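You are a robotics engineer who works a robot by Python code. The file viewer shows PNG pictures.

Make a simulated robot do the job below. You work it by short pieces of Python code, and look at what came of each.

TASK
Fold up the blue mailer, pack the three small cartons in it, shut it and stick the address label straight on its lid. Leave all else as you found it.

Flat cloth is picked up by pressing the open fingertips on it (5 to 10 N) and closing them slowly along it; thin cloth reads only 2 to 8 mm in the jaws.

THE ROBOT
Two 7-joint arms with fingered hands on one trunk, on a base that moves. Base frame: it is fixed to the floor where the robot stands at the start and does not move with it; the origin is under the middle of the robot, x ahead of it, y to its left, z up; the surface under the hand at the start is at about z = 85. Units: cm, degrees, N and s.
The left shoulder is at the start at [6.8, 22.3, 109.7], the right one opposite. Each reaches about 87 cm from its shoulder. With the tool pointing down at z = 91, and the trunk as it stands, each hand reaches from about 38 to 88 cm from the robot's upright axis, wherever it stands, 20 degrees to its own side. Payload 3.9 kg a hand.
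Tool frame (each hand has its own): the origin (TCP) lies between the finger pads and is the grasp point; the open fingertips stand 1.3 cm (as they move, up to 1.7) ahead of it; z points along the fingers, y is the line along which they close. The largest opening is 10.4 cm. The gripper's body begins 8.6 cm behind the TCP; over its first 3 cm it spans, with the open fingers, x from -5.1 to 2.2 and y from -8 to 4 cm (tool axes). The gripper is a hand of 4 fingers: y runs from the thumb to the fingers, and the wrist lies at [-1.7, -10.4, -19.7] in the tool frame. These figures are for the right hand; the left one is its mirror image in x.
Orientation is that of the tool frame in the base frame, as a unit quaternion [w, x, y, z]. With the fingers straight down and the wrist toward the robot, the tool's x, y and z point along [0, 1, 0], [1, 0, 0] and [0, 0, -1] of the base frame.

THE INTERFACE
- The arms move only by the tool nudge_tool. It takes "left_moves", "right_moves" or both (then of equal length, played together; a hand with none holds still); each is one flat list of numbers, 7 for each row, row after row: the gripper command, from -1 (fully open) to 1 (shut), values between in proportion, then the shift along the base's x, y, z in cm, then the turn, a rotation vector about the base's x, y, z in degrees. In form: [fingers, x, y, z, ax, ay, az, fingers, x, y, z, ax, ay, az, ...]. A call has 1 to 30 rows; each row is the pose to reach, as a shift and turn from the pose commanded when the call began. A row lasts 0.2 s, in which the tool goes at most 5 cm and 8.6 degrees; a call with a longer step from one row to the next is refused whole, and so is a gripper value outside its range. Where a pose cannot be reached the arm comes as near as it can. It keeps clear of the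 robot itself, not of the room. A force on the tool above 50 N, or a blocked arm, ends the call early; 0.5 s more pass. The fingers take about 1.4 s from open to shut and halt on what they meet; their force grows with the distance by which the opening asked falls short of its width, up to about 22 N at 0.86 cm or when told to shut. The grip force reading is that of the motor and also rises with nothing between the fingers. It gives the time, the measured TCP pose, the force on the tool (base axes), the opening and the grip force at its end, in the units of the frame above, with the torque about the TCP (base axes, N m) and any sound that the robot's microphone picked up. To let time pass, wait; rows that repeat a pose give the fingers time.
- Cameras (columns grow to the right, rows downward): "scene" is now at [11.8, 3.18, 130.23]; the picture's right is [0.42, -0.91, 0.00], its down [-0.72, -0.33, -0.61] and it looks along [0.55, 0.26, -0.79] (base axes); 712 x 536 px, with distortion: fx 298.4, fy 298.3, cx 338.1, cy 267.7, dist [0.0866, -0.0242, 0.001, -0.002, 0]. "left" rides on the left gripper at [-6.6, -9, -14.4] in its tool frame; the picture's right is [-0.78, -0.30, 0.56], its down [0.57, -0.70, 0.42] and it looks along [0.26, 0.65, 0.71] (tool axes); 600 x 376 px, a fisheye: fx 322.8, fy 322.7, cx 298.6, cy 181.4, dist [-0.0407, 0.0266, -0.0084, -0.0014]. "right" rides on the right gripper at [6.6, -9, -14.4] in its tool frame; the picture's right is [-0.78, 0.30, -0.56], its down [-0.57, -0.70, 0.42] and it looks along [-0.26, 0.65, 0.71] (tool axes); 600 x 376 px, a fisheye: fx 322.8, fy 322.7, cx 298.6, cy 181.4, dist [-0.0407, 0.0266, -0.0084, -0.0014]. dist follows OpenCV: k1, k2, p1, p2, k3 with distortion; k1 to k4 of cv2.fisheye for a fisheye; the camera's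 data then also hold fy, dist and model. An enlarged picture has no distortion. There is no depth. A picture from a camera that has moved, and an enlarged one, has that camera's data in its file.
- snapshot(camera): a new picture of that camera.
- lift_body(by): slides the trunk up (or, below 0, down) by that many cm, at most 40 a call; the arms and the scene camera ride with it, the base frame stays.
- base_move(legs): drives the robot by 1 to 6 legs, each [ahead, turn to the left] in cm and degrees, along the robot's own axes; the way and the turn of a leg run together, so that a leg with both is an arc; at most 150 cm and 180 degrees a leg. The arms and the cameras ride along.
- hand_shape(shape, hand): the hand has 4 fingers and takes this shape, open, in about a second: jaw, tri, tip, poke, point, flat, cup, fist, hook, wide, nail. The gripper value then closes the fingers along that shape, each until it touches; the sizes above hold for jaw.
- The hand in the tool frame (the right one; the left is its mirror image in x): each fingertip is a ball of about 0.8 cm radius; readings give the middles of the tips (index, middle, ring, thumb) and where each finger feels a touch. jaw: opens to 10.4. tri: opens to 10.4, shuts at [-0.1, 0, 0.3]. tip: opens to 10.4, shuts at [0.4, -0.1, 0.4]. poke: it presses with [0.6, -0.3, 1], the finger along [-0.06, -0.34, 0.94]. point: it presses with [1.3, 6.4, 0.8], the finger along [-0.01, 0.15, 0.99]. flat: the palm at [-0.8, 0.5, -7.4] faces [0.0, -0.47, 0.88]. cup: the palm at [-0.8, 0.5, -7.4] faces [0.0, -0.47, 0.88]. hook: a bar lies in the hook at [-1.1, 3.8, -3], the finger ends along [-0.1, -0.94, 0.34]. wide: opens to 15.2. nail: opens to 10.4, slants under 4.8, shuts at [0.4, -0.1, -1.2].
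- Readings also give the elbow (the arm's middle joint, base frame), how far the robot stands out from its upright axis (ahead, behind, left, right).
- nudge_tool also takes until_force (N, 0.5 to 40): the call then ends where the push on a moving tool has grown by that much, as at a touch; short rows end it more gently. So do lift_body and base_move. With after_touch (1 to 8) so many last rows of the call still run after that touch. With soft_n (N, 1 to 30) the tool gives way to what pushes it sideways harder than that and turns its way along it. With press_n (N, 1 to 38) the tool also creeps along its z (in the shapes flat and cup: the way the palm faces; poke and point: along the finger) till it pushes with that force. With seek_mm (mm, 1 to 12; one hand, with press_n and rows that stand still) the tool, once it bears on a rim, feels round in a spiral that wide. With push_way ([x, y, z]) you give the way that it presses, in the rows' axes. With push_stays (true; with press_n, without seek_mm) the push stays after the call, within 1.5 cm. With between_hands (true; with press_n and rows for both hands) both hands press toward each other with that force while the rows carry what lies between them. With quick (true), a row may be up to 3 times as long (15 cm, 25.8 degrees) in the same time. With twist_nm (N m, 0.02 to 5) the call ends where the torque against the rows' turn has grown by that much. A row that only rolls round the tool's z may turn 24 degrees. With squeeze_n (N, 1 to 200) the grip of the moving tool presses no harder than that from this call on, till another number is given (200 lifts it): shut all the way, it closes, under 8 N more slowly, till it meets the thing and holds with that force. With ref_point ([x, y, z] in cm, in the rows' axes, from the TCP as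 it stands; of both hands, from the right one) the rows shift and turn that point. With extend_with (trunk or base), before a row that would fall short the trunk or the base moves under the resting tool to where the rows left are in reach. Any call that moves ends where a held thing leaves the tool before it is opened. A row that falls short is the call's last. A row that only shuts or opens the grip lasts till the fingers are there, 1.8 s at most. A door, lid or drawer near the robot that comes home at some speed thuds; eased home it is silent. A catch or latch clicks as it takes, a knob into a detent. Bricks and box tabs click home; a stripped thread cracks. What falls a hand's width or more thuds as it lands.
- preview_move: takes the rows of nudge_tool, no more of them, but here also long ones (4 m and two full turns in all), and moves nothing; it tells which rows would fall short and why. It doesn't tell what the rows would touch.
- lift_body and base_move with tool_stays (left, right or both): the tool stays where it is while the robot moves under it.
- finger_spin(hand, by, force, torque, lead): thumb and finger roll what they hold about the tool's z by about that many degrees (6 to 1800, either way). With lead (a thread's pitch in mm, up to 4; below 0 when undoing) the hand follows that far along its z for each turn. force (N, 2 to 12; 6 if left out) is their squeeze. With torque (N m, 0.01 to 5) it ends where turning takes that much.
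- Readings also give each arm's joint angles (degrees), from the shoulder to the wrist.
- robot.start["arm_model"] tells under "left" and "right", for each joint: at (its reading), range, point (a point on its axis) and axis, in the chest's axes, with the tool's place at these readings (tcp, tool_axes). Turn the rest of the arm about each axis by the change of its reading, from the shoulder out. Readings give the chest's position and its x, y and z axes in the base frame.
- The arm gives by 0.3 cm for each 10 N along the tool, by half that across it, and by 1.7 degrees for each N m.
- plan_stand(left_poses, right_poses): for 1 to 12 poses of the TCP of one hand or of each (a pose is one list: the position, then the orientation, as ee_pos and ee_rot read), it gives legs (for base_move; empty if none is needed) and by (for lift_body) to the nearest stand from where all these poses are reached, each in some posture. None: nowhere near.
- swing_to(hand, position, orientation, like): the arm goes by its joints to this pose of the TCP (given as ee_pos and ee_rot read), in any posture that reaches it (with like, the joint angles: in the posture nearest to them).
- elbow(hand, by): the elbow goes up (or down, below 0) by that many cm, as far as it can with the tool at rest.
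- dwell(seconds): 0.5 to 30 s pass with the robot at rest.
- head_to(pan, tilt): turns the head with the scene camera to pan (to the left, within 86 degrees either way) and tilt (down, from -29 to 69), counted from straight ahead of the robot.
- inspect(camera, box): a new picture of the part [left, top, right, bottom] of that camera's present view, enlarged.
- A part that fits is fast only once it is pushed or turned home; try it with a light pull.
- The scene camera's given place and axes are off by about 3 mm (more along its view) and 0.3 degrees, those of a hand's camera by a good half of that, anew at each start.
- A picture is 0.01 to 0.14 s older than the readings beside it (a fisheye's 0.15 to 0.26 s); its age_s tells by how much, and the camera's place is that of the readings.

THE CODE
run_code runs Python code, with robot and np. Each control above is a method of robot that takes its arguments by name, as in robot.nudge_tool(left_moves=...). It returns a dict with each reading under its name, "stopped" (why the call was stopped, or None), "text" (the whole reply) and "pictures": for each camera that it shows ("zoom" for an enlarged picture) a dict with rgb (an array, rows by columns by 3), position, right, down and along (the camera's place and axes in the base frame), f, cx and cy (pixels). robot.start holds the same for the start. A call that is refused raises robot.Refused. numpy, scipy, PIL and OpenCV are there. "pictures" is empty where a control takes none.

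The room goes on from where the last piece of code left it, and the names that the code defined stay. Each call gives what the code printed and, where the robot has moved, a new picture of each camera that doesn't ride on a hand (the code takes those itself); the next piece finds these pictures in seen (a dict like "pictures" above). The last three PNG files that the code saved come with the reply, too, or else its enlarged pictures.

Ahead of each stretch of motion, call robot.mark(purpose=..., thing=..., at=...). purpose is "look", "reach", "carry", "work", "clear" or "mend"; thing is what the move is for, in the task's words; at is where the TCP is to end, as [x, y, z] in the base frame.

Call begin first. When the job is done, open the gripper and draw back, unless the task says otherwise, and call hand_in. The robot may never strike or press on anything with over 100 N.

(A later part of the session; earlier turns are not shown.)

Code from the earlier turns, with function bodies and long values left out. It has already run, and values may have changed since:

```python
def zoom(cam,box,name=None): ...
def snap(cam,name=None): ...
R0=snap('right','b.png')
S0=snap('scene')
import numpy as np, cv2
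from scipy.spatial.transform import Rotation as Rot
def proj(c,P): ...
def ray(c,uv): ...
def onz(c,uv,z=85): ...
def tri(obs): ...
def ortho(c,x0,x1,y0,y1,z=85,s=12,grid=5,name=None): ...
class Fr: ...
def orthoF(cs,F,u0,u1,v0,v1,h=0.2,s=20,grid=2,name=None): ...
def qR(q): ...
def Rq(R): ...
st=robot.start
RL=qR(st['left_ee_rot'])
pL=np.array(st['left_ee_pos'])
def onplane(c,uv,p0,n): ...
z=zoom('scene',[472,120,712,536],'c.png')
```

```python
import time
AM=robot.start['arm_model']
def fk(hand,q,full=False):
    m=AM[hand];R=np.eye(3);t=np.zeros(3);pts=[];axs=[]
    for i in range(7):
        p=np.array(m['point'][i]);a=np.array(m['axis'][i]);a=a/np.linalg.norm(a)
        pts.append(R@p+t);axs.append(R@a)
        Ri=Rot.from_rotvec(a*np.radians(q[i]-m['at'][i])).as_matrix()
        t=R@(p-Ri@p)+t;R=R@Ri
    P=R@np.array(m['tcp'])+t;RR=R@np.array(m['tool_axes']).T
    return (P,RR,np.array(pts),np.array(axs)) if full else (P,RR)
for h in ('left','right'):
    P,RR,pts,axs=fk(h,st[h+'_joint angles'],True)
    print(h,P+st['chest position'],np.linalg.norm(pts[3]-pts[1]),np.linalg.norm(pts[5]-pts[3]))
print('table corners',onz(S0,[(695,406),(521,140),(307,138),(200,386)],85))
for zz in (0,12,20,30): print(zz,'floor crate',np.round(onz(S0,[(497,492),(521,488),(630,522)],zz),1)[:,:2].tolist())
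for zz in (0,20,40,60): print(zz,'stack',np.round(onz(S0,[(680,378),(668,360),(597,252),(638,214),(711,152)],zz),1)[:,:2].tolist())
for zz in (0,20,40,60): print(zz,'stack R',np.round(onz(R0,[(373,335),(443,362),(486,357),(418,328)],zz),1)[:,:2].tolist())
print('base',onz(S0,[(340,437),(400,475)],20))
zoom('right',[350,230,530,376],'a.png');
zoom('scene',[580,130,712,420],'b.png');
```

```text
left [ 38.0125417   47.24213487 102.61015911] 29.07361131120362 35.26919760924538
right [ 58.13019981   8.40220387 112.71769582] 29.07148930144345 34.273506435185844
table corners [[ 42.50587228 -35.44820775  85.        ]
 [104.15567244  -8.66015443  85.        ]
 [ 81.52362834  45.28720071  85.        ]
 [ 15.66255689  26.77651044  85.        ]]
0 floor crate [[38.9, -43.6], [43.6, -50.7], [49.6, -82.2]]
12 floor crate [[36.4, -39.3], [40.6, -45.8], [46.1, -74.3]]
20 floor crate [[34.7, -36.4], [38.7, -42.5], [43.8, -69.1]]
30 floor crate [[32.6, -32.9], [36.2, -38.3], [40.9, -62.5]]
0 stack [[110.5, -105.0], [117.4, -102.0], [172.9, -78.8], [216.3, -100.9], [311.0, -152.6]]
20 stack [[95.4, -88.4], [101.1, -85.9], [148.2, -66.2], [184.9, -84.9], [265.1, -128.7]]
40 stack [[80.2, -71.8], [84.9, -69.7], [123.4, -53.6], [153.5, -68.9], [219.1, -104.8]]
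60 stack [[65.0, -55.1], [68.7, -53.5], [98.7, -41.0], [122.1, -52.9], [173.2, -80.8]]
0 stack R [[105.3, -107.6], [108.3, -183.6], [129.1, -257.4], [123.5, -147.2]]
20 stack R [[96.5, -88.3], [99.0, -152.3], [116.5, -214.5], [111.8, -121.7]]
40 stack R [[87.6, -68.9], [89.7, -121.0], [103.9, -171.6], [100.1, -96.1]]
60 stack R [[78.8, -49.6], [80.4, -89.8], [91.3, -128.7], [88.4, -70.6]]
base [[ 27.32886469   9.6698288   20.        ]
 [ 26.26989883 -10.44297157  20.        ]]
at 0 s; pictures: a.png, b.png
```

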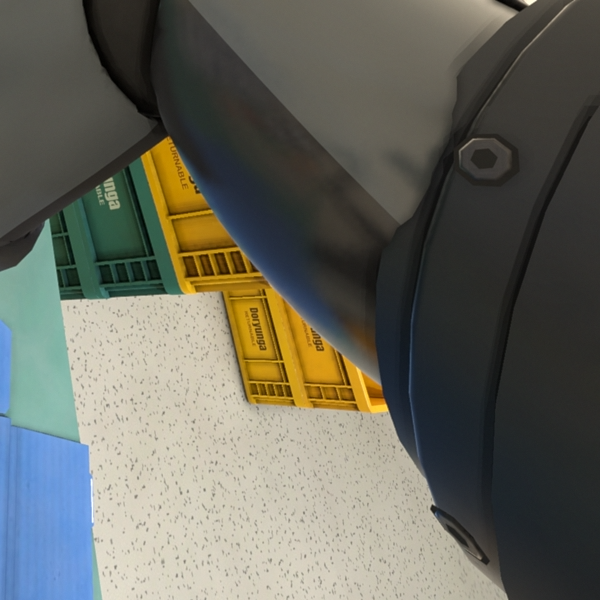

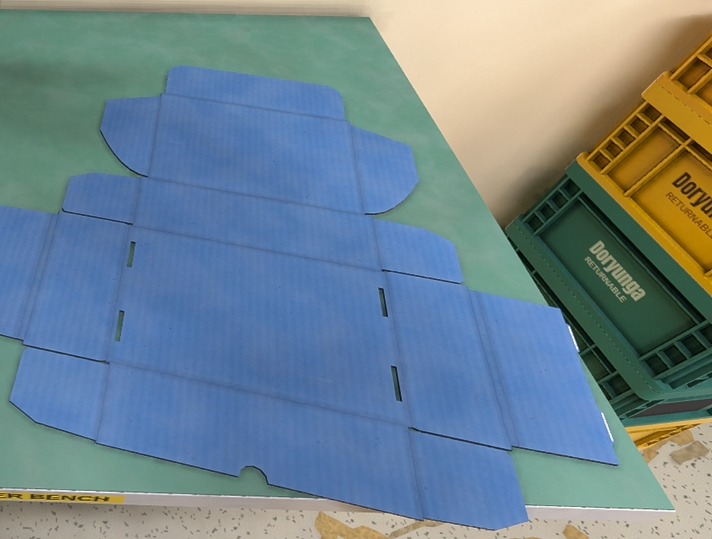

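```python
from scipy.optimize import least_squares
R0m=np.array([[0,1,0],[1,0,0],[0,0,-1.]])
def Rx(a): return Rot.from_euler('x',a,degrees=True).as_matrix()
def Ry(a): return Rot.from_euler('y',a,degrees=True).as_matrix()
def Rz(a): return Rot.from_euler('z',a,degrees=True).as_matrix()
def ori(F,yaw=0,pitch=0,roll=0): return (F.R if F is not None else np.eye(3))@Rz(yaw)@Ry(-pitch)@Rx(roll)@R0m
def rod(a,t):
    K=np.array([[0,-a[2],a[1]],[a[2],0,-a[0]],[-a[1],a[0],0]]);return np.eye(3)+np.sin(t)*K+(1-np.cos(t))*K@K
_AM={h:(np.array(AM[h]['point']),np.array([np.array(a)/np.linalg.norm(a) for a in AM[h]['axis']]),np.array(AM[h]['at']),np.array(AM[h]['range'])) for h in AM}
def fk(hand,q,full=False):
    PP,AA,at,_=_AM[hand];R=np.eye(3);t=np.zeros(3);pts=[];axs=[]
    for i in range(7):
        p=PP[i];a=AA[i];pts.append(R@p+t);axs.append(R@a)
        Ri=rod(a,np.radians(q[i]-at[i]));t=R@(p-Ri@p)+t;R=R@Ri
    P=R@np.array(AM[hand]['tcp'])+t;RR=R@np.array(AM[hand]['tool_axes']).T
    return (P,RR,np.array(pts),np.array(axs)) if full else (P,RR)
def ik(hand,P,R,q0,chest,it=60,marg=3,mid=0.0):
    cp,cR=chest;P=cR.T@(P-cp);R=cR.T@R;q=np.array(q0,float);rg=_AM[hand][3];lo=rg[:,0]+marg;hi=rg[:,1]-marg
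    for k in range(it):
        p,r,pts,axs=fk(hand,q,True)
        e=np.r_[P-p,20*Rot.from_matrix(R@r.T).as_rotvec()]
        if np.linalg.norm(e)<0.02 and k>0: break
        J=np.r_[np.cross(axs,p-pts).T,20*axs.T]
        e=e*min(1,8/np.linalg.norm(e))
        w=np.ones(7)
        for _ in range(3):
            Jw=J*w;dq=np.degrees(w*(Jw.T@np.linalg.solve(Jw@Jw.T+1.0*np.eye(6),e)))
            bad=((q+dq<lo)&(dq<0))|((q+dq>hi)&(dq>0))
            if not (bad&(w>0.01)).any(): break
            w[bad]=0.001
        q=np.clip(q+dq,lo,hi)
    p,r,pts,axs=fk(hand,q,True)
    err=np.linalg.norm(P-p)+20*np.linalg.norm(Rot.from_matrix(R@r.T).as_rotvec())
    return q,err,pts@cR.T+cp
def ikbest(hand,P,R,chest,n=25,seed=0):
    rg=_AM[hand][3];rs=np.random.RandomState(seed);out=[]
    for i in range(n):
        q0=rg[:,0]+(rg[:,1]-rg[:,0])*(0.15+0.7*rs.rand(7))
        q,e,pts=ik(hand,P,R,q0,chest)
        m=np.min(np.minimum(q-rg[:,0],rg[:,1]-q))
        out.append((e>0.1,-m if e<0.1 else e,q,e,pts))
    out.sort(key=lambda a:(a[0],a[1]));return out
def keyposes(F):
    K={}
    def tip(p,R,t): return (F.w(p)-R@np.array(t),R)
    K['Lhold']=('left',)+tip((-2,3,1),ori(F,-30,0),(0,0,0.4))
    for th in (-10,110):
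        K['front%d'%th]=('right',)+tip((-7.85-6*np.cos(np.radians(th)),-5,6*np.sin(np.radians(th))),ori(F,30,45),(0,-6,0.1))
    for th in (0,60,115):
        K['back%d'%th]=('right',F.w((7.85+17*np.cos(np.radians(th)),-16.5,17*np.sin(np.radians(th)))),F.R@Ry(90-th)@Rx(90)@R0m)
    K['side0']=('right',)+tip((0,-26,-1),ori(F,90,30),(-1.1,6,0.4))
    K['side90']=('right',)+tip((0,-13,13),ori(F,90,20),(-1.1,6,0.4))
    K['sideP']=('right',F.w((0,-12,3)),ori(F,90,0))
    K['lside0']=('left',)+tip((0,26,3),ori(F,-90,10),(1.1,6,0.4))
    K['lside90']=('left',)+tip((0,13,13),ori(F,-90,20),(1.1,6,0.4))
    K['lsideP']=('left',F.w((0,12,3)),ori(F,-90,0))
    return K
t=time.time()
for F,lift in ((Fr(46.2,-11.5,11.1),15),(Fr(47,-9,0),15)):
    ch=(np.array([0,0,109.75+lift]),np.eye(3));print('---',F.o,F.a,lift)
    for k,(h,P,R) in keyposes(F).items():
        o=ikbest(h,P,R,ch,12)[0];print(k,np.round(o[2]),round(o[3],2),'elbow',np.round(o[4][3]),'wrist',np.round(o[4][5]))
print(time.time()-t)
```

```text
--- [ 46.2 -11.5  85. ] 11.1 15
Lhold [ 14.   9. -59. 107. -10. -80.  47.] 0.01 elbow [16. 24. 97.] wrist [ 34.  -4. 106.]
front-10 [-40.  40. -18. 118. -32.  25.  48.] 0.0 elbow [-10. -39. 107.] wrist [ 22. -32.  95.]
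front110 [-27.  17.  -0. 116. -84.  42.  97.] 0.02 elbow [ -4. -30.  99.] wrist [ 30. -30. 101.]
back0 [ 56.  30. -33.  25.  98. -77.  75.] 11.49 elbow [ 34. -31. 114.] wrist [ 65. -39. 100.]
back60 [ 34.  43. -11.  60. 116. -73.  34.] 0.02 elbow [ 25. -40. 110.] wrist [ 60. -46. 103.]
back115 [  9.  56. -33.  71.  -2.  75. 123.] 0.0 elbow [ 13. -45. 108.] wrist [ 45. -49.  94.]
side0 [  36.   43.   -4.   33.   94. -110. -120.] 5.39 elbow [ 26. -40. 110.] wrist [ 53. -58.  96.]
side90 [ 27.  65. -33.  69. -52.  92.  74.] 0.01 elbow [ 19. -47. 115.] wrist [ 54. -46. 111.]
sideP [ 50.  74. -66. 102. 119. -59. -78.] 0.02 elbow [ 23. -47. 122.] wrist [ 52. -33. 108.]
lside0 [-11.  40.  -2. 106. -96.  77. 104.] 0.0 elbow [  5.  41. 102.] wrist [ 38.  33. 105.]
lside90 [ 110.   70. -132.  119. -148.  -20. -127.] 0.0 elbow [ 28.  41. 138.] wrist [ 40.  23. 111.]
lsideP [ 29.  44. -53. 120.  57. -60. -13.] 0.0 elbow [ 23.  39. 107.] wrist [ 44.  11. 108.]
--- [47. -9. 85.] 0 15
Lhold [ 16.  17. -56. 112.   2. -74.  36.] 0.0 elbow [17. 28. 98.] wrist [ 37.   1. 106.]
front-10 [ -11.   71.  -52.  119. -103.  -36.  145.] 0.02 elbow [  5. -49. 113.] wrist [ 19. -24.  95.]
front110 [-12.  65. -34. 122. -91. -17. 136.] 0.0 elbow [  5. -48. 111.] wrist [ 27. -24. 101.]
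back0 [ 53.  30. -20.  23.  91. -78.  77.] 7.51 elbow [ 33. -32. 113.] wrist [ 63. -42.  99.]
back60 [ 19.  50. -10.  81. 116. -56.  44.] 0.02 elbow [ 19. -43. 108.] wrist [ 53. -45. 103.]
back115 [ -1.  67. -38.  93.  19.  60. 103.] 0.0 elbow [  9. -48. 112.] wrist [ 39. -45.  94.]
side0 [ 37.  57. -87.  27.  -6.  98.  37.] 0.01 elbow [ 23. -43. 111.] wrist [ 48. -59.  93.]
side90 [ 26.  84. -51.  89. -30.  67.  72.] 0.0 elbow [ 15. -50. 122.] wrist [ 48. -44. 111.]
sideP [ 34.  71. -56.  91. -64.  57.  97.] 0.0 elbow [ 20. -48. 117.] wrist [ 49. -31. 108.]
lside0 [ 10.  53. -19.  85. -78.  76.  90.] 0.01 elbow [ 14.  45. 107.] wrist [ 48.  37. 105.]
lside90 [ 31.  67. -49. 100. -53.  53.  98.] 0.01 elbow [ 20.  47. 115.] wrist [ 48.  26. 111.]
lsideP [  82.   54. -113.   96.  -38.   25.  103.] 0.01 elbow [ 33.  38. 127.] wrist [ 49.  13. 108.]
7.807152032852173
at 0 s; pictures: none, as the robot has not moved
```

```python
from scipy.spatial.transform import Slerp
def caps(a,b,r1,r2=None,step=0.7):
    a=np.array(a,float);b=np.array(b,float);r2=r1 if r2 is None else r2
    n=max(2,int(np.linalg.norm(b-a)/step)+1);t=np.linspace(0,1,n)[:,None]
    return np.c_[a+(b-a)*t,r1+(r2-r1)*t]
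def bend(a,b,l1,l2,sgn):
    a=np.array(a,float);b=np.array(b,float);d=np.linalg.norm(b-a);e=(b-a)/d
    if d>=l1+l2: return a+e*d*l1/(l1+l2)
    x=(d*d+l1*l1-l2*l2)/(2*d);hh=np.sqrt(max(l1*l1-x*x,0));n=np.array([0,e[2],-e[1]]);n/=np.linalg.norm(n)
    return a+e*x+sgn*hh*n
def tipsjaw(g):
    s=(g+1)/2
    o=np.array([[1.2,5.9,.3],[-1.1,6,.4],[-3.5,6,0],[0,-6,.1]]);c=np.array([[.7,.8,.4],[-1.1,.8,.4],[-3,.8,0],[0,-.9,.3]])
    return o+(c-o)*s
def gw(w): return 1-2*w/10.4
def handmodel(hand,g,tips=None):
    T=tipsjaw(g) if tips is None else tips;S=[];N=[]
    def add(n,c): S.append(c);N.extend([n]*len(c))
    for i,(n,x) in enumerate((('index',1.2),('middle',-1.1),('ring',-3.5))):
        m=np.array([x,2.8,-7.8]);p=bend(m,T[i],4.8,3.85,1)
        add(n+'P',caps(m,p,1.15,1.05));add(n+'M',caps(p,T[i]+(p-T[i])*0.3,1.0,0.9));add(n,np.r_[T[i],0.8][None])
    b=np.array([0,-1.9,-8.9]);p=bend(b,T[3],4.35,5.55,-1)
    add('thumbP',caps(b,p,1.6,1.4));add('thumbM',caps(p,T[3]+(p-T[3])*0.25,1.2,0.95));add('thumb',np.r_[T[3],0.8][None])
    for x in (1.0,-1.3,-3.6): add('palm',caps((x,2.2,-8.6),(x,-5.5,-13.0),1.5,1.8,1.2))
    add('wrist',caps((-1.7,-6.5,-14.5),(-1.7,-10.4,-19.7),3.8,4.8,1.5))
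    add('cam',caps((6.6,-9,-14.4),(3,-9,-15),2.3,2.3,1.5))
    S=np.vstack(S)
    if hand=='left': S[:,0]*=-1
    return S,np.array(N)
def blank(a):
    """panels as 3D polygons in the box frame; a: dict of fold angles"""
    g=lambda k:a.get(k,0.)
    def H(p,ax,ang):
        R=rod(np.array(ax,float),np.radians(ang));p=np.array([p[0],p[1],0.1]);M=np.eye(4);M[:3,:3]=R;M[:3,3]=p-R@p;return M
    out={}
    def put(n,M,pts): out[n]=(np.c_[np.array(pts,float),np.full(len(pts),0.1),np.ones(len(pts))]@M.T)[:,:3]
    I=np.eye(4);put('floor',I,[(-7.87,-12.2),(7.87,-12.2),(7.87,12.2),(-7.87,12.2)])
    Mf=H((-7.87,0),(0,1,0),g('front'));put('front',Mf,[(-7.87,-11.95),(-15.15,-11.95),(-15.15,11.95),(-7.87,11.95)])
    Mb=H((7.87,0),(0,-1,0),g('back'));put('back',Mb,[(7.87,-11.95),(15.15,-11.95),(15.15,11.95),(7.87,11.95)])
    Ml=Mb@H((15.15,0),(0,-1,0),g('lid'));put('lid',Ml,[(15.15,-11.15),(30.4,-11.15),(30.4,11.15),(15.15,11.15)])
    put('tuck',Ml@H((30.4,0),(0,-1,0),g('tuck')),[(30.4,-10.7),(35.5,-10.7),(37.1,-9),(37.1,9),(35.5,10.7),(30.4,10.7)])
    for s,n in ((1,'L'),(-1,'R')):
        ear=lambda k:[(k*8.15,s*11.95),(k*8.15,s*19.4),(k*13.4,s*19.4),(k*14.65,s*16.8),(k*14.95,s*11.95)]
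        put('earF'+n,Mf@H((0,s*11.95),(s,0,0),g('earF'+n)),ear(-1));put('earB'+n,Mb@H((0,s*11.95),(s,0,0),g('earB'+n)),ear(1))
        put('flap'+n,Ml@H((0,s*11.15),(s,0,0),g('flap'+n)),[(15.25,s*11.15),(15.7,s*12.8),(17,s*14.2),(19.3,s*15.9),(21.9,s*17.4),(27.6,s*17.4),(29.7,s*11.15)])
        Mo=H((0,s*12.22),(s,0,0),g('side'+n));put('side'+n,Mo,[(-8,s*12.22),(8,s*12.22),(8,s*19.5),(-8,s*19.5)])
        Ms=Mo@H((0,s*19.5),(s,0,0),g('roll'+n)/2);put('spine'+n,Ms,[(-7.62,s*19.5),(7.62,s*19.5),(7.62,s*20.17),(-7.62,s*20.17)])
        Mi=Ms@H((0,s*20.17),(s,0,0),g('roll'+n)/2);put('inner'+n,Mi,[(-7.62,s*20.17),(7.62,s*20.17),(7.35,s*27.25),(5.6,s*27.6),(-5.6,s*27.6),(-7.35,s*27.25)])
    return out
def polydist(P,poly):
    n=np.cross(poly[1]-poly[0],poly[-1]-poly[0]);n/=np.linalg.norm(n)
    dn=(P-poly[0])@n;ins=np.ones(len(P),bool);de=np.full(len(P),1e9)
    for i in range(len(poly)):
        a=poly[i];b=poly[(i+1)%len(poly)];e=b-a
        ins&=(np.cross(e,P-a)@n)>=0
        t=np.clip((P-a)@e/(e@e),0,1);de=np.minimum(de,np.linalg.norm(P-a-t[:,None]*e,axis=1))
    return np.where(ins,abs(dn),de)
TB=Fr(42.45,-35.2,23.5)
def tabledist(P):
    q=TB.l(P);d=np.maximum(np.c_[-q[:,0],-q[:,1],np.maximum(q[:,2],-3-q[:,2])],0)
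    return np.where(d.any(1),np.linalg.norm(d,axis=1),np.maximum(np.maximum(-q[:,0],-q[:,1]),q[:,2]))
def handw(hand,P,R,g,tips=None):
    S,N=handmodel(hand,g,tips);return S[:,:3]@R.T+P,S[:,3],N
def clear(hand,P,R,g,F,a,thr=0.6,other=None,tips=None):
    W,r,N=handw(hand,P,R,g,tips);Q=F.l(W);o=[]
    for n,poly in blank(a).items():
        d=polydist(Q,poly)-r-0.1;i=d.argmin()
        if d[i]<thr:o.append('%s/%s %.1f'%(n,N[i],d[i]))
    d=tabledist(W)-r;i=d.argmin()
    if d[i]<thr:o.append('table/%s %.1f'%(N[i],d[i]))
    if other is not None:
        W2,r2,N2=other;D=np.linalg.norm(W[:,None]-W2[None],axis=2)-r[:,None]-r2[None];i,j=np.unravel_index(D.argmin(),D.shape)
        if D[i,j]<3:o.append('HANDS %s/%s %.1f'%(N[i],N2[j],D[i,j]))
    return o
def track(hand,poses,chest,q0=None,n=14):
    starts=[o[2] for o in ikbest(hand,*poses[0][:2],chest,n) if not o[0]] if q0 is None else [q0]
    rg=_AM[hand][3];res=[]
    for q in starts:
        Q=[];E=0;EL=[]
        for p in poses:
            q,e,pts=ik(hand,p[0],p[1],q,chest,marg=6);Q.append(q);E=max(E,e);EL.append(pts[3])
        Q=np.array(Q);res.append((E>0.1,E if E>0.1 else np.abs(np.diff(Q,axis=0)).sum(),Q,np.array(EL)))
    res.sort(key=lambda r:r[:2]);return res
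B=Fr(46.2,-3.85,11.15)
F1=Fr(*B.w((-3,-9.3,0))[:2],11.15);print(F1.o)
c_=lambda a:np.cos(np.radians(a));s_=lambda a:np.sin(np.radians(a))
def attip(F,p,R,t): return F.w(p)-R@np.array(t,float)
gL=gw(2.5);RLh=ori(F1,-35,0);PLh=F1.w((1.0,6,1.4));OL=handw('left',PLh,RLh,gL)
def frontpose(F,th,rad=6.0,v=-7,yaw=35):
    R=ori(F,yaw,np.interp(th,[0,90,120],[70,42,38]))
    p=(-7.87-rad*c_(th)-0.9*s_(th),v,0.1+rad*s_(th)-0.9*c_(th))
    return attip(F,p,R,(0,-6,.1)),R
def backpose(F,th,rad=16,v=-16.2,sl0=30,sl1=0):
    sl=np.interp(th,[0,90],[sl0,sl1]);R=F.R@Ry(-th)@Rz(-sl)@Ry(90)@Rx(90)@R0m
    return F.w((7.87+rad*c_(th),v,0.1+rad*s_(th)))-R@np.array([0,0,.35]),R
for th in (0,15,30,60,90,110,125):
    print('front',th,clear('right',*frontpose(F1,th),-1,F1,{'front':th},other=OL),'| L',clear('left',PLh,RLh,gL,F1,{'front':th}))
for th in (0,15,30,60,90,110,125):
    print('back',th,clear('right',*backpose(F1,th),1 if th else 0,F1,{'front':90,'back':th},other=OL),'| L',clear('left',PLh,RLh,gL,F1,{'front':90,'back':th}))
for lift in (0,8,15):
    ch=(np.array([0,0,109.75+lift]),np.eye(3))
    for nm,ps in (('front',[frontpose(F1,t) for t in range(0,121,15)]),('back',[backpose(F1,t) for t in range(0,121,15)])):
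        r=track('right',ps,ch)
        if r: print(lift,nm,r[0][0],np.round(r[0][1],1),np.round(r[0][2][[0,-1]]).tolist(),np.round(r[0][3][[0,-1]]).tolist())
        else: print(lift,nm,'none')
```

```text
[ 45.05504471 -13.55459053  85.        ]
front 0 ['front/thumbM -1.0'] | L ['floor/middle -0.0', 'table/middle 0.2']
front 15 ['front/thumbM -0.9'] | L ['floor/middle -0.0', 'table/middle 0.2']
front 30 ['front/thumbM -0.7'] | L ['floor/middle -0.0', 'table/middle 0.2']
front 60 ['front/thumbM -0.3'] | L ['floor/middle -0.0', 'table/middle 0.2']
front 90 ['front/thumb 0.0'] | L ['floor/middle -0.0', 'table/middle 0.2']
front 110 ['front/thumb -0.0'] | L ['floor/middle -0.0', 'table/middle 0.2']
front 125 ['front/thumb -0.0', 'HANDS index/palm 2.9'] | L ['floor/middle -0.0', 'front/thumbP 0.1', 'table/middle 0.2']
back 0 ['table/ring -0.4'] | L ['floor/middle -0.0', 'table/middle 0.2']
back 15 ['flapR/index -0.1'] | L ['floor/middle -0.0', 'table/middle 0.2']
back 30 ['flapR/index -0.1'] | L ['floor/middle -0.0', 'table/middle 0.2']
back 60 ['flapR/ring -0.1'] | L ['floor/middle -0.0', 'table/middle 0.2']
back 90 ['flapR/index -0.1'] | L ['floor/middle -0.0', 'back/ringP 0.4', 'table/middle 0.2']
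back 110 ['flapR/index -0.1'] | L ['floor/middle -0.0', 'back/ringP -1.1', 'lid/palm -1.6', 'flapL/palm 0.3', 'table/middle 0.2']
back 125 ['flapR/index -0.1'] | L ['floor/middle -0.0', 'back/middleP -1.0', 'lid/wrist -3.8', 'tuck/wrist -2.9', 'flapL/wrist -4.1', 'table/middle 0.2']
0 front False 174.7 [[-35.0, -8.0, 22.0, 122.0, -64.0, 80.0, 86.0], [-12.0, 24.0, 20.0, 129.0, -96.0, 66.0, 135.0]] [[-7.0, -18.0, 84.0], [3.0, -35.0, 84.0]]
0 back False 264.7 [[51.0, 13.0, 38.0, 54.0, 39.0, -102.0, 98.0], [23.0, 3.0, 55.0, 101.0, 104.0, -109.0, 13.0]] [[33.0, -26.0, 95.0], [21.0, -25.0, 84.0]]
8 front False 158.0 [[-32.0, -12.0, 24.0, 108.0, -67.0, 87.0, 75.0], [-17.0, 7.0, 19.0, 123.0, -101.0, 71.0, 117.0]] [[-6.0, -17.0, 92.0], [1.0, -27.0, 90.0]]
8 back False 294.0 [[46.0, 26.0, 6.0, 41.0, 71.0, -84.0, 95.0], [11.0, 12.0, 42.0, 90.0, 114.0, -101.0, -4.0]] [[31.0, -32.0, 103.0], [15.0, -30.0, 91.0]]
15 front False 158.5 [[-30.0, -8.0, 22.0, 94.0, -64.0, 89.0, 64.0], [-21.0, 5.0, 15.0, 114.0, -99.0, 67.0, 104.0]] [[-5.0, -19.0, 98.0], [-1.0, -25.0, 97.0]]
15 back none
at 0 s; pictures: none, as the robot has not moved
```

```python
STATE={'r':robot.start}
CMD={h:[np.array(robot.start[h+'_ee_pos']),qR(robot.start[h+'_ee_rot']),-1.0] for h in ('left','right')}
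def rowsof(hand,poses):
    P0,Rr,_=CMD[hand];o=[]
    for P,R,g in poses: o+=[float(np.clip(g,-1,1))]+list(map(float,P-P0))+list(map(float,np.degrees(Rot.from_matrix(R@Rr.T).as_rotvec())))
    return o
def prev(**kw):
    r=robot.preview_move(**{h+'_moves':rowsof(h,p) for h,p in kw.items()});return r
ps=[frontpose(F1,0)[0]+np.array([-3,-2,10]),frontpose(F1,0)[1],-1]
seq=[ps]+[(*frontpose(F1,t),-1) for t in (-20,0,30,60,90,115)]
r=prev(right=seq);print(r['text']);print(r.keys())
r=prev(left=[(PLh+B.d((3,9.3,8)),RLh,0),(PLh+B.d((3,9.3,0)),RLh,0),(PLh,RLh,0)]);print(r['text'])
ch=(np.array([0,0,109.75+8]),np.eye(3))
def interp(a,b,n):
    sl=Slerp([0,1],Rot.from_matrix([a[1],b[1]]))
    return [(a[0]+(b[0]-a[0])*t,sl(t).as_matrix(),(a[2]+(b[2]-a[2])*t) if len(a)>2 and len(b)>2 else 0) for t in np.arange(1,n+1)/n]
a=(CMD['right'][0]+[0,0,8],CMD['right'][1],-1)
r=track('right',interp(a,ps,12)+seq[1:],ch,q0=np.array(st['right_joint angles']))
print(r[0][:2]);print(np.round(r[0][2]));print(np.round(r[0][3]))
```

```text
right hand would fall short: row 1, 2, 3, 4, 5, 6, 7 (row 1: joint 4 at its end (1 is at the shoulder); short by 22.7 cm and 42.0 degrees; another posture of the arm reaches the last pose; with extend_with the robot looks for a place from which the rows are in reach)
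right fingertips at the last pose, as now bent (base frame): [[46.1, -14.0, 98.2], [47.8, -15.5, 98.1], [49.3, -17.4, 98.4], [40.4, -21.7, 90.9]]
dict_keys(['stopped', 'text', 'right hand would fall short', 'right fingertips at the last pose, as now bent (base frame)', 'pictures'])
left hand would fall short: row 1, 2, 3 (row 1: joint 1, 4 at its end (1 is at the shoulder); short by 34.3 cm and 18.0 degrees; another posture of the arm reaches the last pose; with extend_with the robot looks for a place from which the rows are in reach)
left fingertips at the last pose, as now bent (base frame): [[49.7, -11.0, 86.1], [50.7, -8.9, 86.0], [51.7, -6.7, 86.4], [39.3, -5.1, 86.3]]
(np.True_, np.float64(5.632043951524369))
[[  97.   41.  -54.   89. -115.   92. -118.]
 [  91.   51.  -53.  105. -117.   87. -114.]
 [  85.   60.  -50.  118. -119.   81. -112.]
 [  78.   71.  -47.  130. -122.   72. -109.]
 [  47.   67.  -20.  137. -128.   72. -123.]
 [ -45.  121.   64.  137. -125.   32.  -99.]
 [ -45.  104.   49.  137. -116.   11. -129.]
 [ -60.   95.   47.  138. -118.   -9. -144.]
 [ -60.   85.   36.  138. -132.  -23. -144.]
 [ -60.   74.   27.  138. -145.  -32. -145.]
 [ -60.   70.   20.  138. -145.  -37. -153.]
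 [ -60.   82.   12.  122. -145.  -66. -154.]
 [ -31.   73.  -18.  109. -153.  -61. -157.]
 [ -35.   77.  -15.  113. -150.  -61. -158.]
 [ -45.   90.   -4.  121. -140.  -52. -161.]
 [ -60.  100.   17.  125. -130.  -42. -160.]
 [ -59.  103.   27.  127. -132.  -26. -150.]
 [ -53.  117.   20.  122. -115.  -30. -158.]]
[[ 36. -29. 128.]
 [ 34. -34. 126.]
 [ 32. -39. 125.]
 [ 28. -44. 124.]
 [ 25. -46. 114.]
 [ 13. -47. 132.]
 [  7. -50. 126.]
 [  3. -51. 124.]
 [ -2. -50. 120.]
 [ -6. -49. 117.]
 [ -8. -48. 116.]
 [ -4. -50. 118.]
 [ -0. -49. 110.]
 [ -1. -50. 112.]
 [  1. -51. 118.]
 [  4. -51. 124.]
 [  6. -50. 125.]
 [ 12. -49. 128.]]
at 0 s; pictures: scene
```

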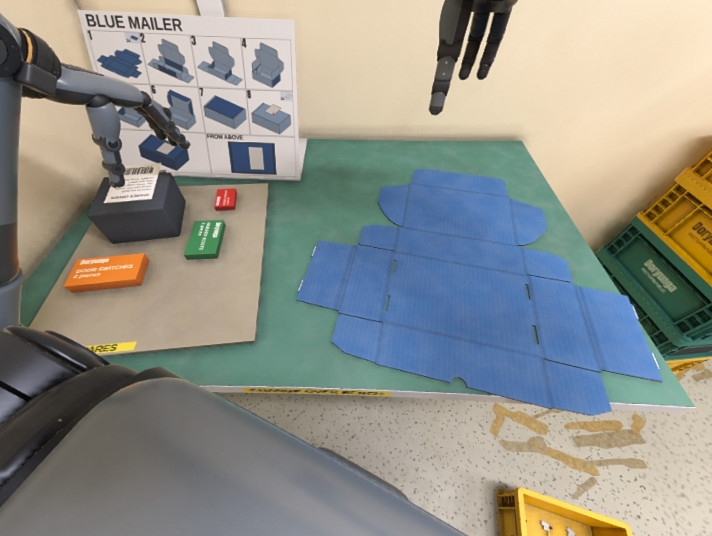

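```python
def upd(r,sync=()):
    STATE['r']=r
    for h in sync:
        CMD[h][0]=np.array(r[h+'_ee_pos']);CMD[h][1]=qR(r[h+'_ee_rot'])
    return r
def chest():
    r=STATE['r'];return np.array(r['chest position']),np.array(r['chest axes']).T
def show(r,hands=('left','right'),F=None):
    print('t',r['clock'],'stopped',r['stopped'],{k:v for k,v in r.items() if 'sound' in k or 'hear' in k or 'short' in k})
    for h in hands:
        print(h,'pos',r[h+'_ee_pos'],'' if F is None else np.round(F.l(r[h+'_ee_pos']),2),'err',np.round(np.array(r[h+'_ee_pos'])-CMD[h][0],2),'aerr %.1f'%np.degrees(np.linalg.norm(Rot.from_matrix(qR(r[h+'_ee_rot'])@CMD[h][1].T).as_rotvec())),'F',r[h+'_contact_force'],'w',r[h+'_width'],'gf',r[h+'_grip_force'],'q',np.round(r[h+'_joint angles']).astype(int).tolist(),{k:v for k,v in r.items() if k.startswith(h) and ('touch' in k or 'mean' in k)})
robot.mark(purpose='reach',thing='blue mailer',at=[46,2,100])
r=upd(robot.lift_body(by=10),('left','right'));print(r['text'])
robot.mark(purpose='look',thing='blue mailer',at=r['left_ee_pos'])
r=upd(robot.head_to(pan=-8,tilt=52));show(r)
S1=snap('scene')
orthoF(S1,B,-20,40,-32,32,0.2,16,name='a.png');
```

```text
clock: 1.8
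left_ee_pos: [38.04, 47.27, 112.5]
left_ee_rot: [-0.001, 0.707, 0.707, 0.0]
left_contact_force: [0.1, 0.5, -0.5]
left_ft_torque: [-0.02, 0.01, 0.02]
left_width: 10.37
left_grip_force: 0.0
left_shape: jaw
left_fingertips: [[-1.26, 5.89, 0.27], [1.09, 5.99, 0.45], [3.52, 5.99, 0.02], [0.02, -5.93, 0.11]]
left_joint angles: [-5.9, 52.9, 50.2, 133.2, 72.0, -108.2, 11.8]
left_elbow: [6.33, 46.79, 104.2]
right_ee_pos: [58.04, 8.39, 122.52]
right_ee_rot: [0.0, 0.707, 0.707, 0.0]
right_contact_force: [0.9, -0.1, 0.2]
right_ft_torque: [-0.01, 0.02, -0.02]
right_width: 10.35
right_grip_force: 0.2
right_shape: jaw
right_fingertips: [[1.27, 5.88, 0.25], [-1.11, 5.95, 0.4], [-3.57, 5.96, -0.02], [0.05, -6.01, 0.07]]
right_joint angles: [102.9, 31.5, -55.8, 71.5, -113.5, 95.6, -122.7]
right_elbow: [36.73, -23.51, 131.41]
trunk travel left (down, up): [-65.0, 29.0]
robot x, y, heading: [0.05, -0.11, -0.0]
stands out: [65.8, 23.5, 53.9, 31.2]
chest position: [0.08, 0.04, 119.68]
chest axes: [[1.0, 0.0, -0.0003], [0.0, 1.0, -0.0002], [0.0003, 0.0002, 1.0]]
head pan, tilt: [25.0, 52.4]
t 3.1 stopped None {}
left pos [38.04, 47.35, 112.65]  err [0.   0.08 0.15] aerr 0.2 F [0.8, -0.6, -0.5] w 10.37 gf 0.0 q [-6, 53, 50, 133, 72, -108, 12] {}
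right pos [58.2, 8.47, 122.67]  err [0.16 0.08 0.15] aerr 0.0 F [-0.1, -0.5, 0.2] w 10.35 gf 0.0 q [103, 31, -56, 71, -114, 96, -123] {}
at 3 s; pictures: scene, a.png
```

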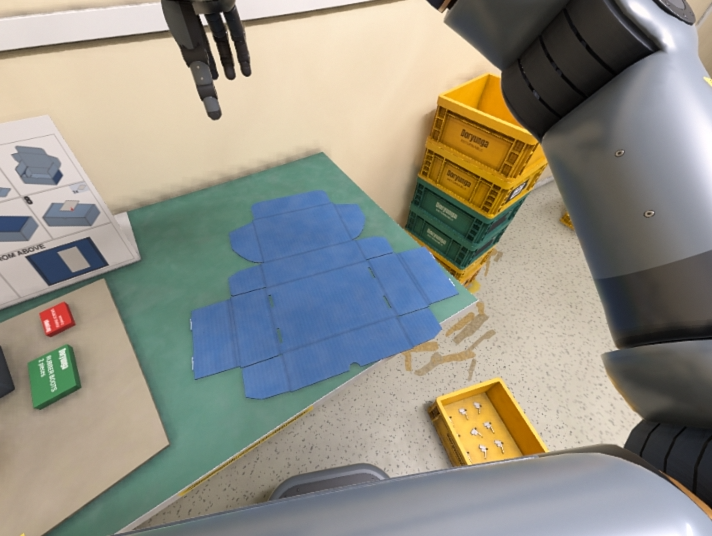

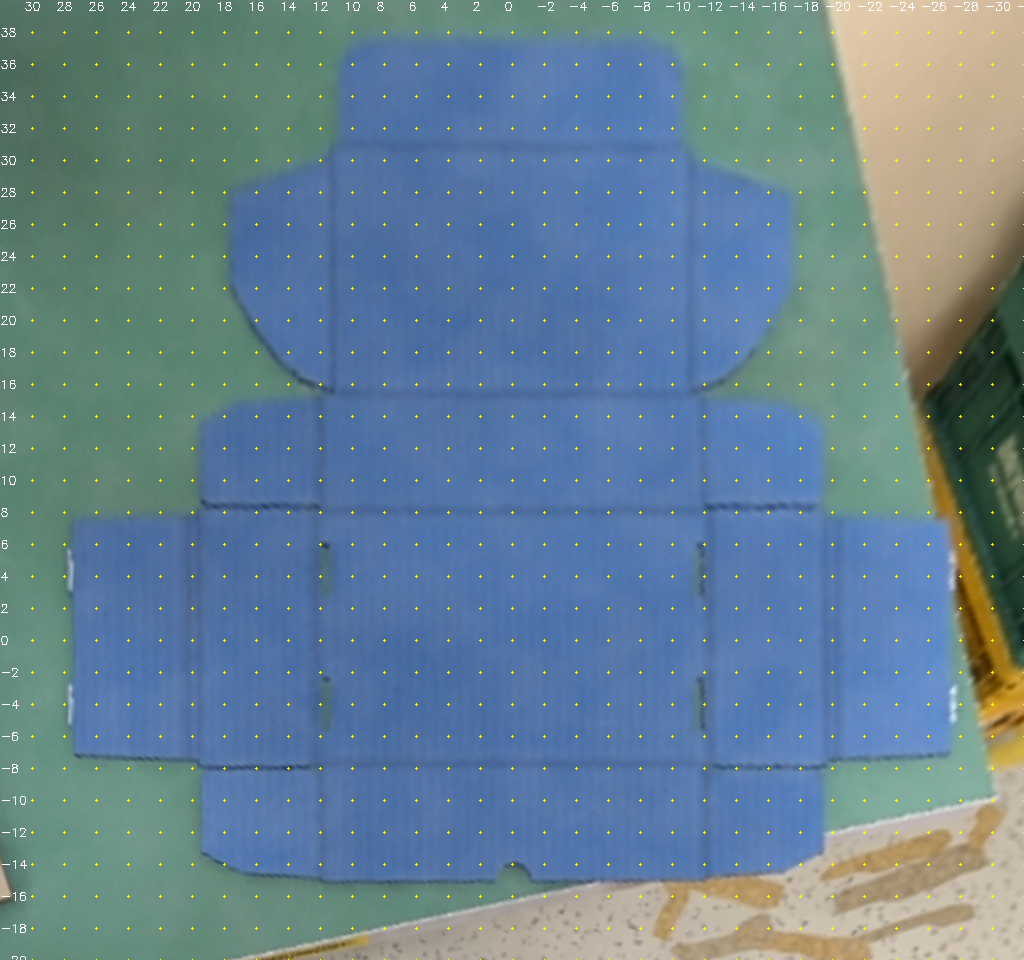

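```python
def sols(hand,P,R,ch,n=50):
    rg=_AM[hand][3];rs=np.random.RandomState(1);o=[];sg=1 if hand=='left' else -1
    for i in range(n):
        q0=np.array([rs.uniform(-40,80),rs.uniform(0,90),rs.uniform(-80,40),rs.uniform(50,125),rs.uniform(-140,140),rs.choice([-60,60]),rs.uniform(-140,140)])
        q,e,pts=ik(hand,P,R,q0,ch,it=50)
        if e<0.1:
            el=ch[1].T@(pts[3]-ch[0]);m=np.min(np.minimum(q-rg[:,0],rg[:,1]-q))
            pen=max(0,18-m)*6+max(0,30-np.hypot(el[0],el[1]))*15+max(0,el[2]-2)*5+max(0,98-pts[3][2])*(8 if pts[3][0]>15 else 0)
            o.append((q,pen,pts[3]))
    return o
def dp(hand,poses,ch,q0=None,n=50,names=None,w0=0.5):
    SS=[sols(hand,p[0],p[1],ch,n) for p in poses]
    if any(len(s)==0 for s in SS): print('no solution',[len(s) for s in SS]);return
    cost=np.array([s[1]+(0 if q0 is None else w0*np.linalg.norm(s[0]-q0)) for s in SS[0]]);back=[]
    for a,b in zip(SS[:-1],SS[1:]):
        D=np.linalg.norm(np.array([s[0] for s in a])[:,None]-np.array([s[0] for s in b])[None],axis=2)+cost[:,None]
        back.append(D.argmin(0));cost=D.min(0)+[s[1] for s in b]
    i=cost.argmin();idx=[i]
    for bk in back[::-1]: i=bk[i];idx.append(i)
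    idx=idx[::-1];Q=[]
    for k,(s,i) in enumerate(zip(SS,idx)):
        print(names[k] if names else k,np.round(s[i][0]).astype(int).tolist(),'pen %.0f'%s[i][1],np.round(s[i][2]));Q.append(s[i][0])
    return Q
ch=chest()
Ppre=frontpose(F1,0)[0]+F1.d((-3,-3,9));Rpre=ori(F1,35,55)
def tp(F,p,R,t): return attip(F,p,R,t),R
MID=(-1.1,6,.4)
seq=[(Ppre,Rpre)]+[frontpose(F1,t) for t in (-20,45,115)]+[backpose(F1,t) for t in (0,60,115)]+[tp(F1,(9,-18,4),ori(F1,10,0,35),MID),tp(F1,(0,-25.5,-1.5),ori(F1,60,30),MID),tp(F1,(0,-13,13),ori(F1,85,20),MID),(F1.w((0,-12,3)),ori(F1,90,0))]
QR=dp('right',seq,ch,np.array(STATE['r']['right_joint angles']),names='pre f-20 f45 f115 b0 b60 b115 ear s0 s90 sP'.split())
RLh=ori(F1,-25,0);PLh=F1.w((1.0,6,1.4))
QL=dp('left',[(PLh+B.d((3,9.3,8)),RLh),(PLh,RLh),(PLh,ori(F1,-25,25))],ch,np.array(STATE['r']['left_joint angles']))
```

```text
pre [-48, 17, 21, 127, -54, 65, 85] pen 4 [-14. -30. 100.]
f-20 [-39, 16, 2, 103, -40, 69, 54] pen 0 [-10. -29.  97.]
f45 [-45, 36, 0, 123, -37, 44, 63] pen 0 [-12. -37. 103.]
f115 [-28, 67, -9, 126, -35, 16, 82] pen 0 [ -0. -48. 109.]
b0 [51, 21, 23, 30, 54, -86, 87] pen 0 [ 33. -30. 106.]
b60 [30, 20, 28, 72, 84, -92, 47] pen 0 [ 25. -32.  98.]
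b115 [10, 16, 37, 88, 115, -96, -3] pen 0 [ 15. -32.  93.]
ear [6, 32, 15, 104, 75, -88, -3] pen 0 [ 13. -38.  96.]
s0 [9, 44, 17, 66, 105, -97, -92] pen 1 [ 14. -43. 100.]
s90 [14, 62, 1, 95, 122, -97, -75] pen 1 [ 16. -48. 108.]
sP [18, 58, -17, 108, 97, -88, -68] pen 0 [ 17. -46. 106.]
0 [24, 27, -47, 132, 10, -98, 49] pen 49 [21. 32. 96.]
1 [33, 22, -67, 116, 5, -89, 67] pen 7 [25. 29. 97.]
2 [33, 30, -82, 116, -27, -78, 86] pen 0 [24. 33. 98.]
at 3 s; pictures: none, as the robot has not moved
```

```python
from scipy.interpolate import CubicSpline, PchipInterpolator
def cur(h): return (CMD[h][0].copy(),CMD[h][1].copy(),CMD[h][2])
def path(h,wps,step=4.0,ang=7.5,n=None,smooth=True,ease=True):
    """flowing path from the commanded pose through waypoints (P,R,g)"""
    W=[cur(h)]+[(np.array(w[0],float),w[1],w[2] if len(w)>2 else None) for w in wps]
    for i in range(1,len(W)):
        if W[i][2] is None: W[i]=(W[i][0],W[i][1],W[i-1][2])
    d=[max(np.linalg.norm(b[0]-a[0])/step,np.degrees(Rot.from_matrix(b[1]@a[1].T).magnitude())/ang,abs(b[2]-a[2])/0.3,0.05) for a,b in zip(W[:-1],W[1:])]
    T=np.r_[0,np.cumsum(d)];Pp=np.array([w[0] for w in W])
    f=PchipInterpolator(T,Pp) if smooth and len(W)>2 else (lambda t:np.array([np.interp(t,T,Pp[:,k]) for k in range(3)]))
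    sl=Slerp(T,Rot.from_matrix([w[1] for w in W]))
    m=n or max(1,int(np.ceil(T[-1])))
    while True:
        s=np.arange(1,m+1)/m
        if ease and m>3: s=s-0.35*np.sin(2*np.pi*s)/(2*np.pi)
        out=[(f(min(t,T[-1])),sl(min(t,T[-1])).as_matrix(),float(np.interp(t,T,[w[2] for w in W]))) for t in s*T[-1]]
        A=[W[0]]+out
        ok=all(np.linalg.norm(b[0]-a[0])<4.9 and np.degrees(Rot.from_matrix(b[1]@a[1].T).magnitude())<8.5 for a,b in zip(A[:-1],A[1:]))
        if ok or n: return out
        m+=1
def run(left=None,right=None,quiet=False,F=None,**kw):
    """plays poses; splits in calls of 30 rows"""
    D={h:p for h,p in (('left',left),('right',right)) if p is not None};N=max(len(p) for p in D.values())
    D={h:list(p)+[p[-1]]*(N-len(p)) for h,p in D.items()}
    k=int(np.ceil(N/30));sz=int(np.ceil(N/k))
    for i in range(0,N,sz):
        r=robot.nudge_tool(**{h+'_moves':rowsof(h,p[i:i+sz]) for h,p in D.items()},**kw);upd(r)
        for h,p in D.items():
            CMD[h]=list(p[i:i+sz][-1])
        bad=r['stopped'] or any('short' in k_ for k_ in r)
        if bad or 'press_n' in kw or 'soft_n' in kw:
            for h in D: CMD[h][0]=np.array(r[h+'_ee_pos']);CMD[h][1]=qR(r[h+'_ee_rot'])
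        if bad: break
    if not quiet: show(r,F=F)
    return r
def pv(**kw):
    kw={h:(p if len(p)<=30 else [p[int(i)] for i in np.linspace(0,len(p)-1,30)]) for h,p in kw.items()}
    for h,p in kw.items():
        t=prev(**{h:p})['text'];print(h,len(p),[l for l in t.split('\n') if 'fingertips' not in l])
upd(STATE['r'],('left','right'))
q0=np.array(STATE['r']['right_joint angles'])
for q1 in (QR[0],):
    for t in np.linspace(0,1,9):
        P,R,pts,_=fk('right',q0+(q1-q0)*t,True);print(np.round(P+ch[0]),np.round(pts[5]+ch[0]),np.round(pts[3]+ch[0]))
PL0=PLh+B.d((3,9.3,0))
pl=path('left',[(np.array([50,30,108.]),ori(None,-8,5),-0.5),(np.array([50,12,97.]),ori(None,-12,3),0.3),(PL0+[0,0,1.0],RLh,gL)])
pv(left=pl)
r=track('left',pl,ch,q0=np.array(STATE['r']['left_joint angles']));print(r[0][:2],np.round(r[0][2][::3]),np.round(r[0][3][::3]))
```

```text
[ 58.   9. 123.] [ 48.   7. 142.] [ 37. -24. 131.]
[ 54.  12. 115.] [ 50.   3. 135.] [ 38. -26. 122.]
[ 50.  13. 112.] [ 51.  -2. 128.] [ 36. -28. 112.]
[ 49.  11. 110.] [ 51.  -8. 121.] [ 31. -30. 104.]
[ 49.   5. 108.] [ 49. -16. 115.] [ 24. -32.  98.]
[ 48.  -2. 105.] [ 44. -24. 108.] [ 15. -33.  94.]
[ 45. -11. 102.] [ 37. -32. 103.] [  4. -33.  93.]
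[ 39. -19.  99.] [ 28. -38. 101.] [ -5. -32.  95.]
[ 32. -25.  99.] [ 18. -42. 102.] [-14. -30. 100.]
left 17 ['every row is in reach']
(np.False_, np.float64(364.79368395470976)) [[  -4.   54.   46.  134.   71. -106.   14.]
 [   2.   58.   30.  134.   66.  -97.   22.]
 [   8.   60.    9.  137.   56.  -88.   32.]
 [  15.   23.  -13.  137.   19. -103.   23.]
 [  13.   19.  -31.  130.    6.  -95.   30.]
 [  10.   17.  -42.  125.   -2.  -89.   36.]] [[  7.  47. 104.]
 [ 10.  48. 106.]
 [ 13.  47. 106.]
 [ 18.  32.  94.]
 [ 17.  30.  93.]
 [ 14.  29.  92.]]
at 3 s; pictures: scene
```

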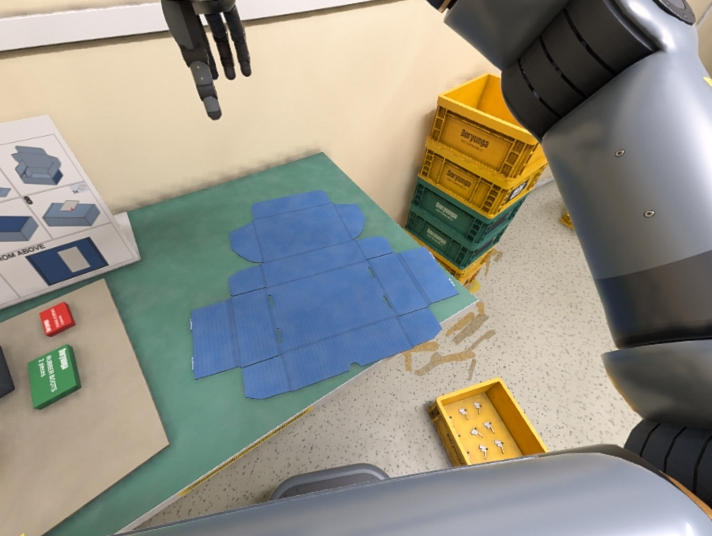

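```python
def swing(h,P,R,like=None):
    kw={} if like is None else {'like':[float(x) for x in like]}
    r=robot.swing_to(hand=h,position=[float(x) for x in P],orientation=[float(x) for x in Rq(R)],**kw);upd(r)
    CMD[h][0]=np.array(P,float);CMD[h][1]=R
    if r['stopped']: upd(r,(h,))
    show(r);return r
def mark(p,t,at): robot.mark(purpose=p,thing=t,at=[round(float(x),1) for x in at])
mark('reach','blue mailer',Ppre)
r=swing('right',Ppre,Rpre,QR[0]);print(r['right_elbow'])
pl=path('left',[(np.array([50,30,108.]),ori(None,-8,5),-0.5),(np.array([50,12,97.]),ori(None,-12,3),0.3),(PL0+[0,0,1.0],RLh,gL)])
mark('reach','blue mailer',PL0)
if not r['stopped']:
    r=run(left=pl,F=B);print(r['text'])
```

```text
t 8.3 stopped None {}
left pos [38.03, 47.34, 112.65]  err [-0.01 -0.01  0.  ] aerr 0.0 F [0.0, 0.4, 0.4] w 10.37 gf 0.1 q [-6, 53, 50, 133, 72, -108, 12] {}
right pos [31.82, -25.25, 98.78]  err [ 0.03 -0.03 -0.09] aerr 0.3 F [0.5, 0.6, 0.7] w 10.38 gf 0.0 q [-48, 18, 20, 127, -53, 64, 84] {}
[-14.41, -29.66, 100.57]
t 12.2 stopped None {}
left pos [45.96, 2.1, 87.39] [0.92 5.88 2.39] err [-0.06 -0.13 -0.01] aerr 0.3 F [-0.2, -0.2, 0.1] w 2.4 gf 0.2 q [30, 41, -62, 128, 12, -83, 65] {}
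right pos [31.84, -25.26, 98.78] [-18.23 -18.23  13.78] err [ 0.05 -0.04 -0.09] aerr 0.1 F [-0.2, 0.4, 0.3] w 10.38 gf 0.1 q [-48, 18, 20, 127, -53, 64, 84] {}
clock: 12.2
left_ee_pos: [45.96, 2.1, 87.39]
left_ee_rot: [0.002, 0.788, 0.616, 0.0]
left_contact_force: [-0.2, -0.2, 0.1]
left_ft_torque: [-0.02, 0.02, -0.02]
left_width: 2.4
left_grip_force: 0.2
left_shape: jaw
left_fingertips: [[-0.86, 1.7, 0.28], [1.08, 1.82, 0.37], [3.09, 2.08, 0.03], [-0.1, -1.39, 0.1]]
left_joint angles: [29.8, 40.8, -61.9, 128.0, 11.8, -82.8, 65.2]
left_elbow: [22.9, 38.04, 100.43]
right_ee_pos: [31.84, -25.26, 98.78]
right_ee_rot: [0.172, 0.332, 0.823, 0.428]
right_contact_force: [-0.2, 0.4, 0.3]
right_ft_torque: [0.02, -0.01, -0.04]
right_width: 10.38
right_grip_force: 0.1
right_shape: jaw
right_fingertips: [[1.27, 5.88, 0.25], [-1.11, 5.95, 0.4], [-3.57, 5.96, -0.02], [0.05, -6.01, 0.07]]
right_joint angles: [-48.4, 18.2, 20.5, 126.8, -53.2, 64.3, 84.5]
right_elbow: [-14.21, -29.98, 100.51]
left joints allow a turn about the tool's z of: [250.0, -40.0]
trunk travel left (down, up): [-65.0, 29.0]
robot x, y, heading: [0.05, -0.11, -0.0]
stands out: [52.2, 23.5, 44.9, 47.6]
chest position: [0.0, -0.06, 119.63]
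chest axes: [[1.0, 0.0, 0.0], [0.0, 1.0, 0.0001], [0.0, -0.0001, 1.0]]
head pan, tilt: [-8.1, 52.0]
at 12 s; pictures: scene
```

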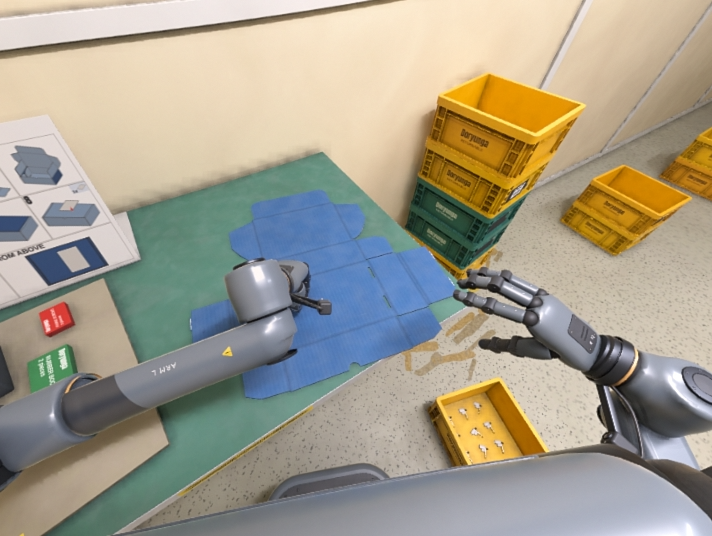

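```python
mark('reach','blue mailer',PL0)
r=run(left=[(PL0+[0,0,z],RLh,gL) for z in (0.6,0.3,0.1,-0.1,-0.3,-0.5,-0.7)],until_force=4,F=B);print(r['text'][:700])
```

```text
t 13.8 stopped stopped in row 5 (left hand): the force on the tool changed by as much as was asked; the commanded pose now lies on the row's line, as far along as the tool got {}
left pos [45.99, 2.06, 86.68] [0.94 5.84 1.68] err [0. 0. 0.] aerr 0.0 F [-0.2, -0.2, 0.3] w 2.49 gf 0.0 q [29, 41, -62, 127, 11, -82, 65] {}
right pos [31.83, -25.25, 98.78] [-18.24 -18.22  13.78] err [ 0.04 -0.03 -0.09] aerr 0.1 F [-0.1, 0.2, 0.2] w 10.38 gf 0.1 q [-48, 18, 20, 127, -53, 64, 84] {}
clock: 13.8
left_ee_pos: [45.99, 2.06, 86.68]
left_ee_rot: [0.002, 0.788, 0.616, -0.001]
left_contact_force: [-0.2, -0.2, 0.3]
left_ft_torque: [0.04, 0.01, 0.0]
left_width: 2.49
left_grip_force: 0.0
left_shape: jaw
left_fingertips: [[-0.83, 2.04, 0.42], [1.07, 2.04, 0.41], [3.09, 2.08, 0.03], [0.07, -2.2, 0.36]]
left_joint angles: [29.3, 40.7, -62.2, 127.2, 11.1, -81.7, 65.1]
left_elbow: [22.55, 38.12, 100.21]
right_ee_pos: [31.83, -25.25, 98.78]
right_ee_rot: [0.172, 0.332, 0.823, 0.428]
right_contact_force: [-0.1, 0.2, 0.2]
right_ft_torque: [-0.03, 0.0, -0.05]
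right_width: 10.38
right_grip_force: 0.1
right_shape: jaw
right_fingertips: [[1.27, 5.88, 0.25], [-1.11, 5.95, 0.4], [-3.57, 5.96,
at 14 s; pictures: scene
```

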